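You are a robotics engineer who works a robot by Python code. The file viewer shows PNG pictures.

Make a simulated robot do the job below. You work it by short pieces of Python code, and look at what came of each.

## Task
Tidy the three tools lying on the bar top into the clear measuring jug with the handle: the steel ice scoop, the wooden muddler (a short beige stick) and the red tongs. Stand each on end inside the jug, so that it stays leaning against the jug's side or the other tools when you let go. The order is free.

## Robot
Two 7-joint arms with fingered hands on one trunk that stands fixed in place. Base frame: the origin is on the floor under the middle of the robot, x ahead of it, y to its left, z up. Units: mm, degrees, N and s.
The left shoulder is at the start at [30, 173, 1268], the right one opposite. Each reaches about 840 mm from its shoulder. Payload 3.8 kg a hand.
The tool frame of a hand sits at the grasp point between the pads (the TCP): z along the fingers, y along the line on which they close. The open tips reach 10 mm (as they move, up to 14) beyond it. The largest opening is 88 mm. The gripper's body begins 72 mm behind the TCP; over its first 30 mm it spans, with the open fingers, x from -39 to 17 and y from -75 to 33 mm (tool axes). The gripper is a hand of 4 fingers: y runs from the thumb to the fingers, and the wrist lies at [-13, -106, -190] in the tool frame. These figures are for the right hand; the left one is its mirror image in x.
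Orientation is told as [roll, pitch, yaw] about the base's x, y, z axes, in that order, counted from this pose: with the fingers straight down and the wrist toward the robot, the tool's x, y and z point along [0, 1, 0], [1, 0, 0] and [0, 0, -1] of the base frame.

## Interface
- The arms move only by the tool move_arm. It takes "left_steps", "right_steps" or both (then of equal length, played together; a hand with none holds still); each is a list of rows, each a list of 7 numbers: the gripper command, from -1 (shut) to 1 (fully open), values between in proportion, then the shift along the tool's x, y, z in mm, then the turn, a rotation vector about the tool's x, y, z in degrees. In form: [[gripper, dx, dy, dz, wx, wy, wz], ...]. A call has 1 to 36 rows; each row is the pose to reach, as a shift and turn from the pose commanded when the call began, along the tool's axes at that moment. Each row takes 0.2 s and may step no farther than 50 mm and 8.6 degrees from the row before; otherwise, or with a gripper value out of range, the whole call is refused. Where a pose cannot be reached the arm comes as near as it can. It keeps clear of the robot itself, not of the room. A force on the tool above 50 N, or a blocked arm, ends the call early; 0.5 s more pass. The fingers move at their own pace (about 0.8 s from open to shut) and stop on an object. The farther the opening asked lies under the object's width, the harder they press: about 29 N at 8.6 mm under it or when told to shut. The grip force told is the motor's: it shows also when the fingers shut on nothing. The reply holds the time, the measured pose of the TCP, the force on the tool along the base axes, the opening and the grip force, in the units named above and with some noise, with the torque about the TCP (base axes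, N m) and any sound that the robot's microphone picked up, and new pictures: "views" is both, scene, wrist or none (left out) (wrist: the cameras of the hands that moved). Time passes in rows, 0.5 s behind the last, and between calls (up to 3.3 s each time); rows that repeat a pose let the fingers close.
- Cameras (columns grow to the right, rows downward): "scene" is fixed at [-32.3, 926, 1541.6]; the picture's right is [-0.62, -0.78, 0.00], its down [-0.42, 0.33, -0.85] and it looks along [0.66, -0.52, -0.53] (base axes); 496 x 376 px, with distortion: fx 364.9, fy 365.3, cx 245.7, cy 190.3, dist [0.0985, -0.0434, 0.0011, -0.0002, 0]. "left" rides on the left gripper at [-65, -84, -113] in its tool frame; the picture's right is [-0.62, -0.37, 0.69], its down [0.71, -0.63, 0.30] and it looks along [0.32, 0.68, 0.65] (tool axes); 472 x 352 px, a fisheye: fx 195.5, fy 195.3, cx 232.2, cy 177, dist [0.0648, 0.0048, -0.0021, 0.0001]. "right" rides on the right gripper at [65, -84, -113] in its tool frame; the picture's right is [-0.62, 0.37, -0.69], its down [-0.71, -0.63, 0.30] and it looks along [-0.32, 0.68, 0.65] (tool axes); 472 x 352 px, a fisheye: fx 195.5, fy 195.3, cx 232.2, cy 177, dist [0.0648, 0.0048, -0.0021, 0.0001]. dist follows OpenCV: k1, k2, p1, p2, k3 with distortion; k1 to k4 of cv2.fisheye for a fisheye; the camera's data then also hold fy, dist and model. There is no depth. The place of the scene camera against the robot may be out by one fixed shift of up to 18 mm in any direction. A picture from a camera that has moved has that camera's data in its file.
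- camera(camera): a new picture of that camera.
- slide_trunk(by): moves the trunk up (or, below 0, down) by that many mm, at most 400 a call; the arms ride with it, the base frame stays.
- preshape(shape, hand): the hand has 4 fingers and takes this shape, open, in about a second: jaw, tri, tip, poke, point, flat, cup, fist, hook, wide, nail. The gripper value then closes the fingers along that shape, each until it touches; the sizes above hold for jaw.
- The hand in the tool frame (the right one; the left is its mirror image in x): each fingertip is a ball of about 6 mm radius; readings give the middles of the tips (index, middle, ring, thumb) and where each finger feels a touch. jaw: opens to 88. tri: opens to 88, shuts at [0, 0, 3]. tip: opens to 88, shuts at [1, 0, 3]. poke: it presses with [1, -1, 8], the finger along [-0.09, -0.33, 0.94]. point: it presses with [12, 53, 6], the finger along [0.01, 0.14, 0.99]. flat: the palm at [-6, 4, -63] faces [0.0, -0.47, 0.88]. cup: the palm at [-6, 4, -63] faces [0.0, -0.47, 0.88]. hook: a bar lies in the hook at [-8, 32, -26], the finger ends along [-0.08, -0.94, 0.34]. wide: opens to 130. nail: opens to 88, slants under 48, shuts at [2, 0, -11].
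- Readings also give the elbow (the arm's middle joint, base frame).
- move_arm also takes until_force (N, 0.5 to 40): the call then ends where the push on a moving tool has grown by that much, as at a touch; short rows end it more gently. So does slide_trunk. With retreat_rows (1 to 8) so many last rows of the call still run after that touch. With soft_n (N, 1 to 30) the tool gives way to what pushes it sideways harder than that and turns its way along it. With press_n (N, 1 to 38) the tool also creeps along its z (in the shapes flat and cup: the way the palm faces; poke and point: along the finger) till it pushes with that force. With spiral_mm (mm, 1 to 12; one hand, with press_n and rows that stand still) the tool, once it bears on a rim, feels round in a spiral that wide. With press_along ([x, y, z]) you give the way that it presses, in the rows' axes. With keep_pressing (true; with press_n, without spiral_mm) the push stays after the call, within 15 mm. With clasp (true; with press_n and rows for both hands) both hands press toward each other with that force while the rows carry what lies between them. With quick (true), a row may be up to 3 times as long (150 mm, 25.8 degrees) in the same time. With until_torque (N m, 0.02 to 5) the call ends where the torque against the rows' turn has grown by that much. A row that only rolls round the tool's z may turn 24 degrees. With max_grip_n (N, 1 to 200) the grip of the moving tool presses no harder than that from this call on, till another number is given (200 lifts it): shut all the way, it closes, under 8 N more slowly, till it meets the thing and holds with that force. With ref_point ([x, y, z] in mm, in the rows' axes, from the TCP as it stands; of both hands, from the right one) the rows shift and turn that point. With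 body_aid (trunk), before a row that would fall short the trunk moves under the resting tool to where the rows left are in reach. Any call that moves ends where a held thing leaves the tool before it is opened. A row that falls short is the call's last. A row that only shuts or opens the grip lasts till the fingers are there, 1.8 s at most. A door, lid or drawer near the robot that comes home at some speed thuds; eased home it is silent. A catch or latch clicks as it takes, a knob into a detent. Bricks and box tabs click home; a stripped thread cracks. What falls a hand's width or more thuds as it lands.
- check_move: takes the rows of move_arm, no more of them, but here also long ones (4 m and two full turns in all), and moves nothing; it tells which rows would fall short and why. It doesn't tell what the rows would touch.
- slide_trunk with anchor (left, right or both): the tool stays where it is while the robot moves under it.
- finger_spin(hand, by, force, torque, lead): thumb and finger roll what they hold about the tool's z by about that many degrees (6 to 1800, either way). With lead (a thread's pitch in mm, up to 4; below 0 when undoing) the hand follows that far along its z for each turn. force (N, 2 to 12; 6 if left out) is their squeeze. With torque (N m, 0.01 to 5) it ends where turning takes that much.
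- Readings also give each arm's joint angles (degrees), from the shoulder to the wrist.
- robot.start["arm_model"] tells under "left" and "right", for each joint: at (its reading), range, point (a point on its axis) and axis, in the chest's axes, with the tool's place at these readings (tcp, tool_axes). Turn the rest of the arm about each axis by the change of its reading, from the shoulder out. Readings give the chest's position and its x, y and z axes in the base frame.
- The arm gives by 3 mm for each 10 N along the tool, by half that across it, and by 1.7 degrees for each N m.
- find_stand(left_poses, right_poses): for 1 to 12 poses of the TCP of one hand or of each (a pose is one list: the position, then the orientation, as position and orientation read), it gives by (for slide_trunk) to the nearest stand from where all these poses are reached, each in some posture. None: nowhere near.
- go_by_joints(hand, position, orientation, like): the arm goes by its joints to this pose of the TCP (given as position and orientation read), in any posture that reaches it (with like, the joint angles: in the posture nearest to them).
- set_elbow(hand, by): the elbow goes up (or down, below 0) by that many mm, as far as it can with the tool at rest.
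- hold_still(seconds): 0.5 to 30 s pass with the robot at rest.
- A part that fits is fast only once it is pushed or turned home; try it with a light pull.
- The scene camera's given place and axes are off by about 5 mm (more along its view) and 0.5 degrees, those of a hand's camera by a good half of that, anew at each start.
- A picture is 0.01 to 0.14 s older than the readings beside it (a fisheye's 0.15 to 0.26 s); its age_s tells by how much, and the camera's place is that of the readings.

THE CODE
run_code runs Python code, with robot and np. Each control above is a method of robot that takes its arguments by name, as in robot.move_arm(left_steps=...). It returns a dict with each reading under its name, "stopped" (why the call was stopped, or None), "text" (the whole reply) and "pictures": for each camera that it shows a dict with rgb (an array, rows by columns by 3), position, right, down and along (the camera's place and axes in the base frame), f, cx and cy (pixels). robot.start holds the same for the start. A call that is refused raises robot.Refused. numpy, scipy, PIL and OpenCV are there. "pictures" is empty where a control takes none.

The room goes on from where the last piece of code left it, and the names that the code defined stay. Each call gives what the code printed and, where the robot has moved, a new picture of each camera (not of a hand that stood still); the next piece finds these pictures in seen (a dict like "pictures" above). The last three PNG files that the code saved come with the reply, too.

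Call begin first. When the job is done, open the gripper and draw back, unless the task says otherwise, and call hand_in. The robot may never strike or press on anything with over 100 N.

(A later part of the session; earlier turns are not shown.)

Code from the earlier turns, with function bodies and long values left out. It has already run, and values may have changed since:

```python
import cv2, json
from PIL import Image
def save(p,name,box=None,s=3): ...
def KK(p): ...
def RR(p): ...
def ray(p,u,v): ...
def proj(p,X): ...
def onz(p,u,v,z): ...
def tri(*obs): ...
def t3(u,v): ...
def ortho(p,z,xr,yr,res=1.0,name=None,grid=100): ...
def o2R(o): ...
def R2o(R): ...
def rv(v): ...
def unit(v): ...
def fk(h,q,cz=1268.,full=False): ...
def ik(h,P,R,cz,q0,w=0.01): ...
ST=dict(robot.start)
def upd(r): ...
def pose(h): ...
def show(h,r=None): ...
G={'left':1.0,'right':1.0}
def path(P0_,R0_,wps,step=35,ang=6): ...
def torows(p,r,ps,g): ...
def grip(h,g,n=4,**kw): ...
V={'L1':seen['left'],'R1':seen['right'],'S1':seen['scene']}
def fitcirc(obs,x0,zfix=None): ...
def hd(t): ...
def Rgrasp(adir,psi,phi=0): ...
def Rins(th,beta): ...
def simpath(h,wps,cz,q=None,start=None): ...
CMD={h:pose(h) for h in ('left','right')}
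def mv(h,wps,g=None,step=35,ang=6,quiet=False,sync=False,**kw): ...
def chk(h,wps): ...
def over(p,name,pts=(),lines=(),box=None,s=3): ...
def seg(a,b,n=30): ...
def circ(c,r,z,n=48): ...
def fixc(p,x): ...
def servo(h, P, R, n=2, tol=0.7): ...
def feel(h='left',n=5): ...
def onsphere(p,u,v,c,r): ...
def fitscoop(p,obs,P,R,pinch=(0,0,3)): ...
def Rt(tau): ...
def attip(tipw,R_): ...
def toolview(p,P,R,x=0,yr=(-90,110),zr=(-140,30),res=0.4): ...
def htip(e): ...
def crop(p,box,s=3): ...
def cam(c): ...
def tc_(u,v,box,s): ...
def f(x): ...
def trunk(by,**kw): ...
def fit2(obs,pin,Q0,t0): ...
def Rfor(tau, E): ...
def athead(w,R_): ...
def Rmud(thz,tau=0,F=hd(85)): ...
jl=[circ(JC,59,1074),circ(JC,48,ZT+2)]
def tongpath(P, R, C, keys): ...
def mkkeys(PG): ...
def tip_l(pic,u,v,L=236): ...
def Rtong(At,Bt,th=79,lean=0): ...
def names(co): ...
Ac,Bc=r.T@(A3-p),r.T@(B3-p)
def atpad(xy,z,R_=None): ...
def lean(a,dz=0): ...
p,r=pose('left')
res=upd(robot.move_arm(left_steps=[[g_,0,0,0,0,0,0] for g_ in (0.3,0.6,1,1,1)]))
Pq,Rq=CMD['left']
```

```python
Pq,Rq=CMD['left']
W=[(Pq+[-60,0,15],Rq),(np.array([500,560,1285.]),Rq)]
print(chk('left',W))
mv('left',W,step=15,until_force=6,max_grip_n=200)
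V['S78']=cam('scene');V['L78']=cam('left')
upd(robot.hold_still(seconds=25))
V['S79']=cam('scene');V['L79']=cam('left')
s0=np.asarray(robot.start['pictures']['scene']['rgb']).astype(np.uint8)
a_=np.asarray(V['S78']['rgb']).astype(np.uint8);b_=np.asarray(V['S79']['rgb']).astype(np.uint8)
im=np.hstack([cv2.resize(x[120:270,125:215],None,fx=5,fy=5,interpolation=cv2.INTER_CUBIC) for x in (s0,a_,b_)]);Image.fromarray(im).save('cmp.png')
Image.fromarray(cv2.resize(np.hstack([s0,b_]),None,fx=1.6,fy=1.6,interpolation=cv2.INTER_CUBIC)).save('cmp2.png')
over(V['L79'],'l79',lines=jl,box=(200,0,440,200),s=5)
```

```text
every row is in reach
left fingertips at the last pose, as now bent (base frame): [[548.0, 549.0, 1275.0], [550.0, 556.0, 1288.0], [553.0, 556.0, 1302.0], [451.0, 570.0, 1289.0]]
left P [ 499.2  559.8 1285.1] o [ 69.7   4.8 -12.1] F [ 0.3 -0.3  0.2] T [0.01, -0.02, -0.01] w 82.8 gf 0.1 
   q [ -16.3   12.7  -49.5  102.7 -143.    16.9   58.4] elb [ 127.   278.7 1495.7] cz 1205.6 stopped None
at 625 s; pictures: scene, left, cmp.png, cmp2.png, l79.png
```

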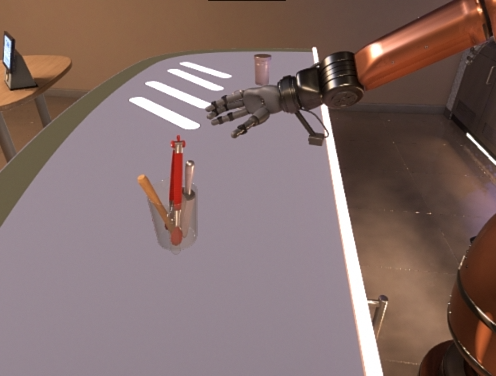

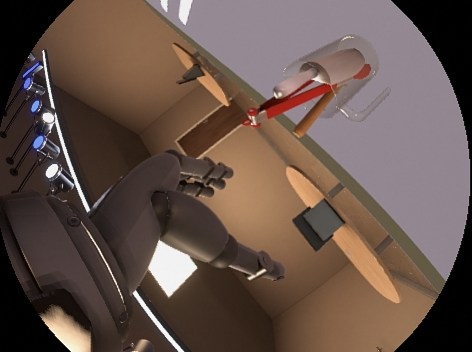

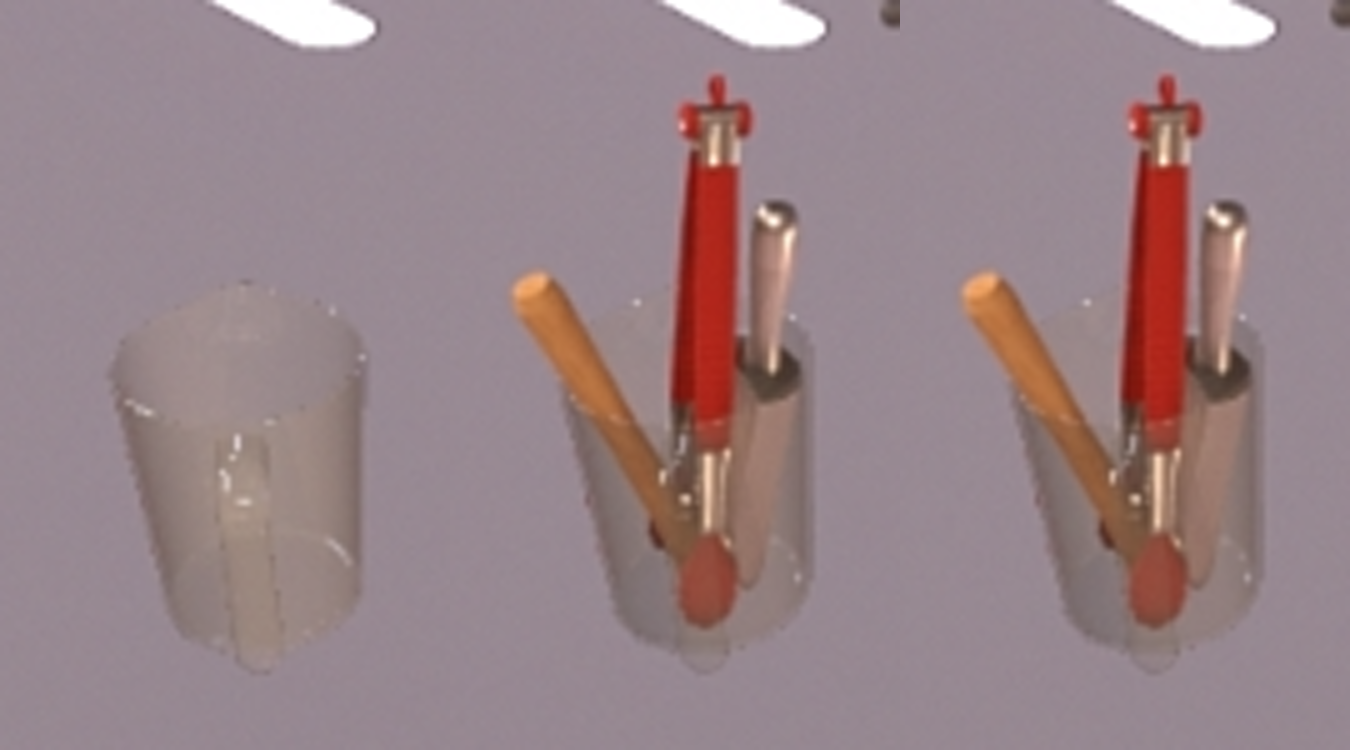

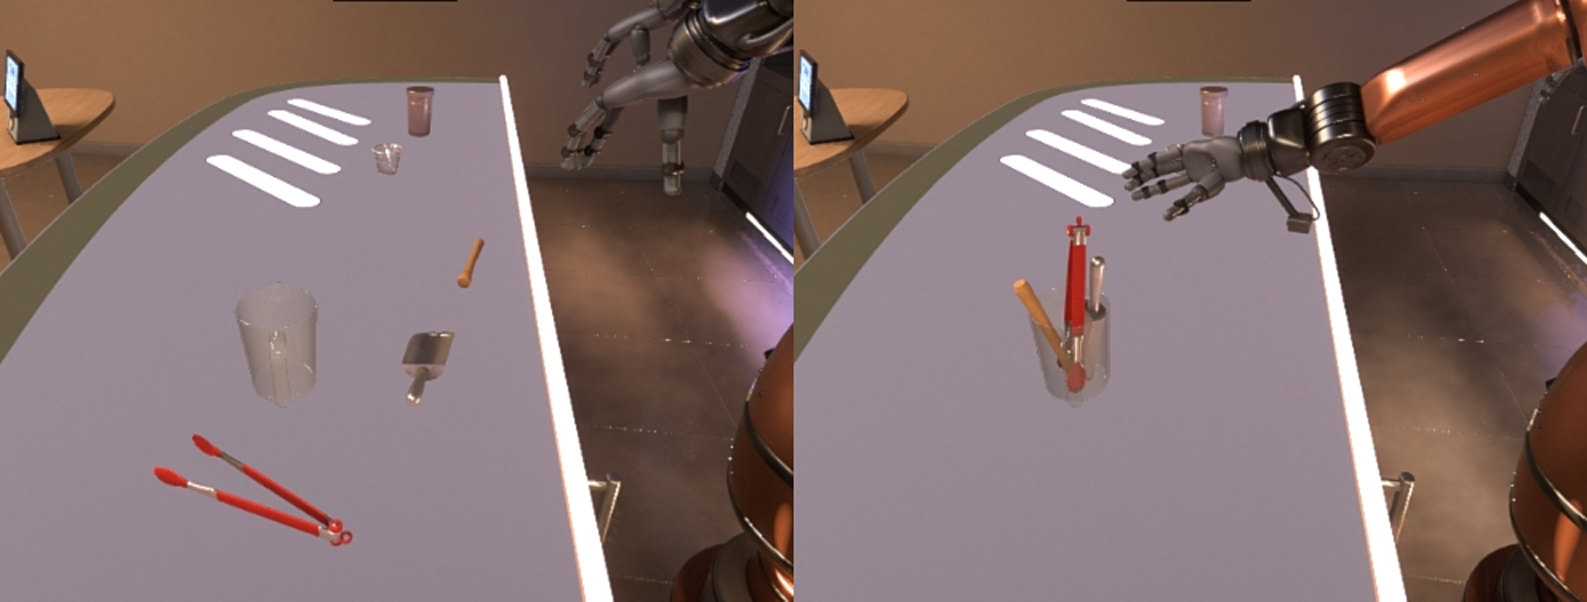

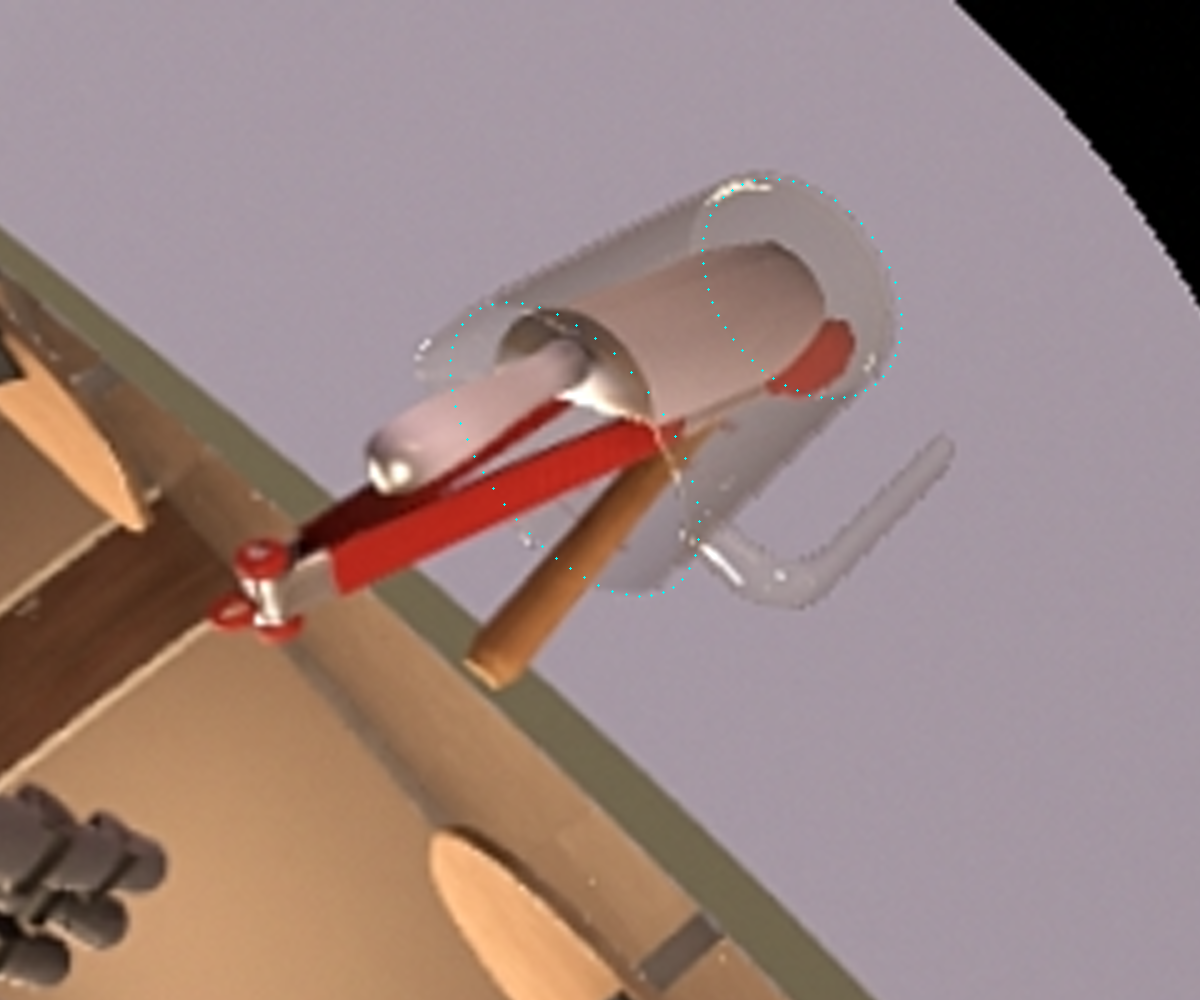

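```python
Pq,Rq=CMD['left']
W=[(np.array([450,570,1350.]),Rq)]
print(chk('left',W))
mv('left',W,step=15,until_force=6)
V['S80']=cam('scene')
b_=np.asarray(V['S80']['rgb']).astype(np.uint8)
Image.fromarray(np.hstack([cv2.resize(x[40:280,120:300],None,fx=4,fy=4,interpolation=cv2.INTER_CUBIC) for x in (s0,b_)])).save('cmp.png')
print(pose('right')[0],ST['right_grip_width'],ST['left_grip_width'])
```

```text
every row is in reach
left fingertips at the last pose, as now bent (base frame): [[498.0, 559.0, 1341.0], [500.0, 565.0, 1353.0], [503.0, 566.0, 1367.0], [401.0, 580.0, 1354.0]]
left P [ 449.8  567.9 1350.2] o [ 69.7   4.8 -12.1] F [ 0.3  0.  -1.6] T [0.01, 0.01, 0.01] w 82.8 gf 0.0 
   q [ -40.    -4.8  -64.   103.1 -107.8   21.     9.8] elb [  41.3  313.5 1498.8] cz 1205.6 stopped None
[ 428.8 -330.9 1271. ] 87.5 82.8
at 628 s; pictures: scene, left, cmp.png
```

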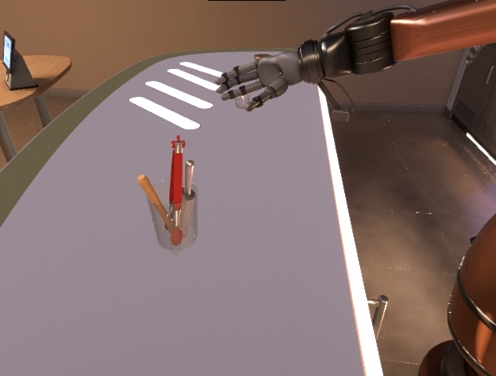

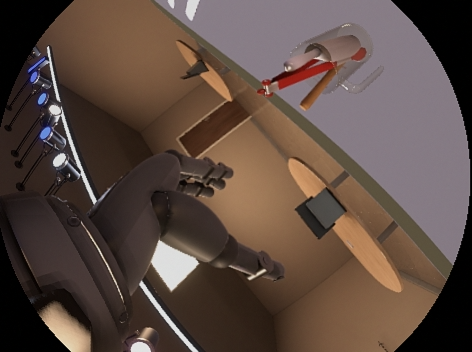

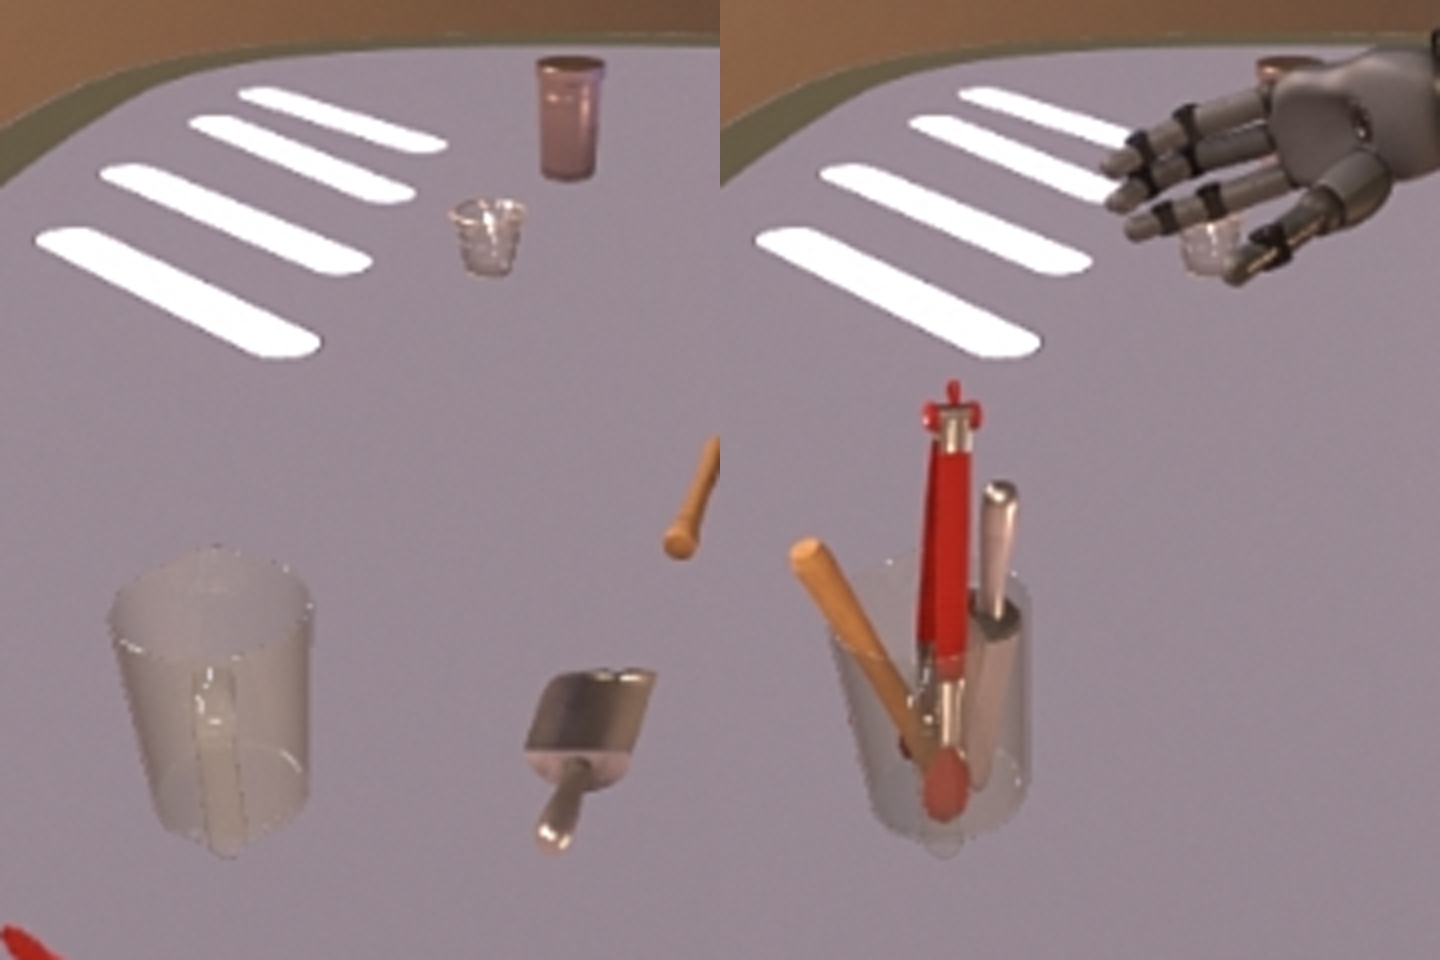

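Request:
hand_in()

```text
Handed in.
```

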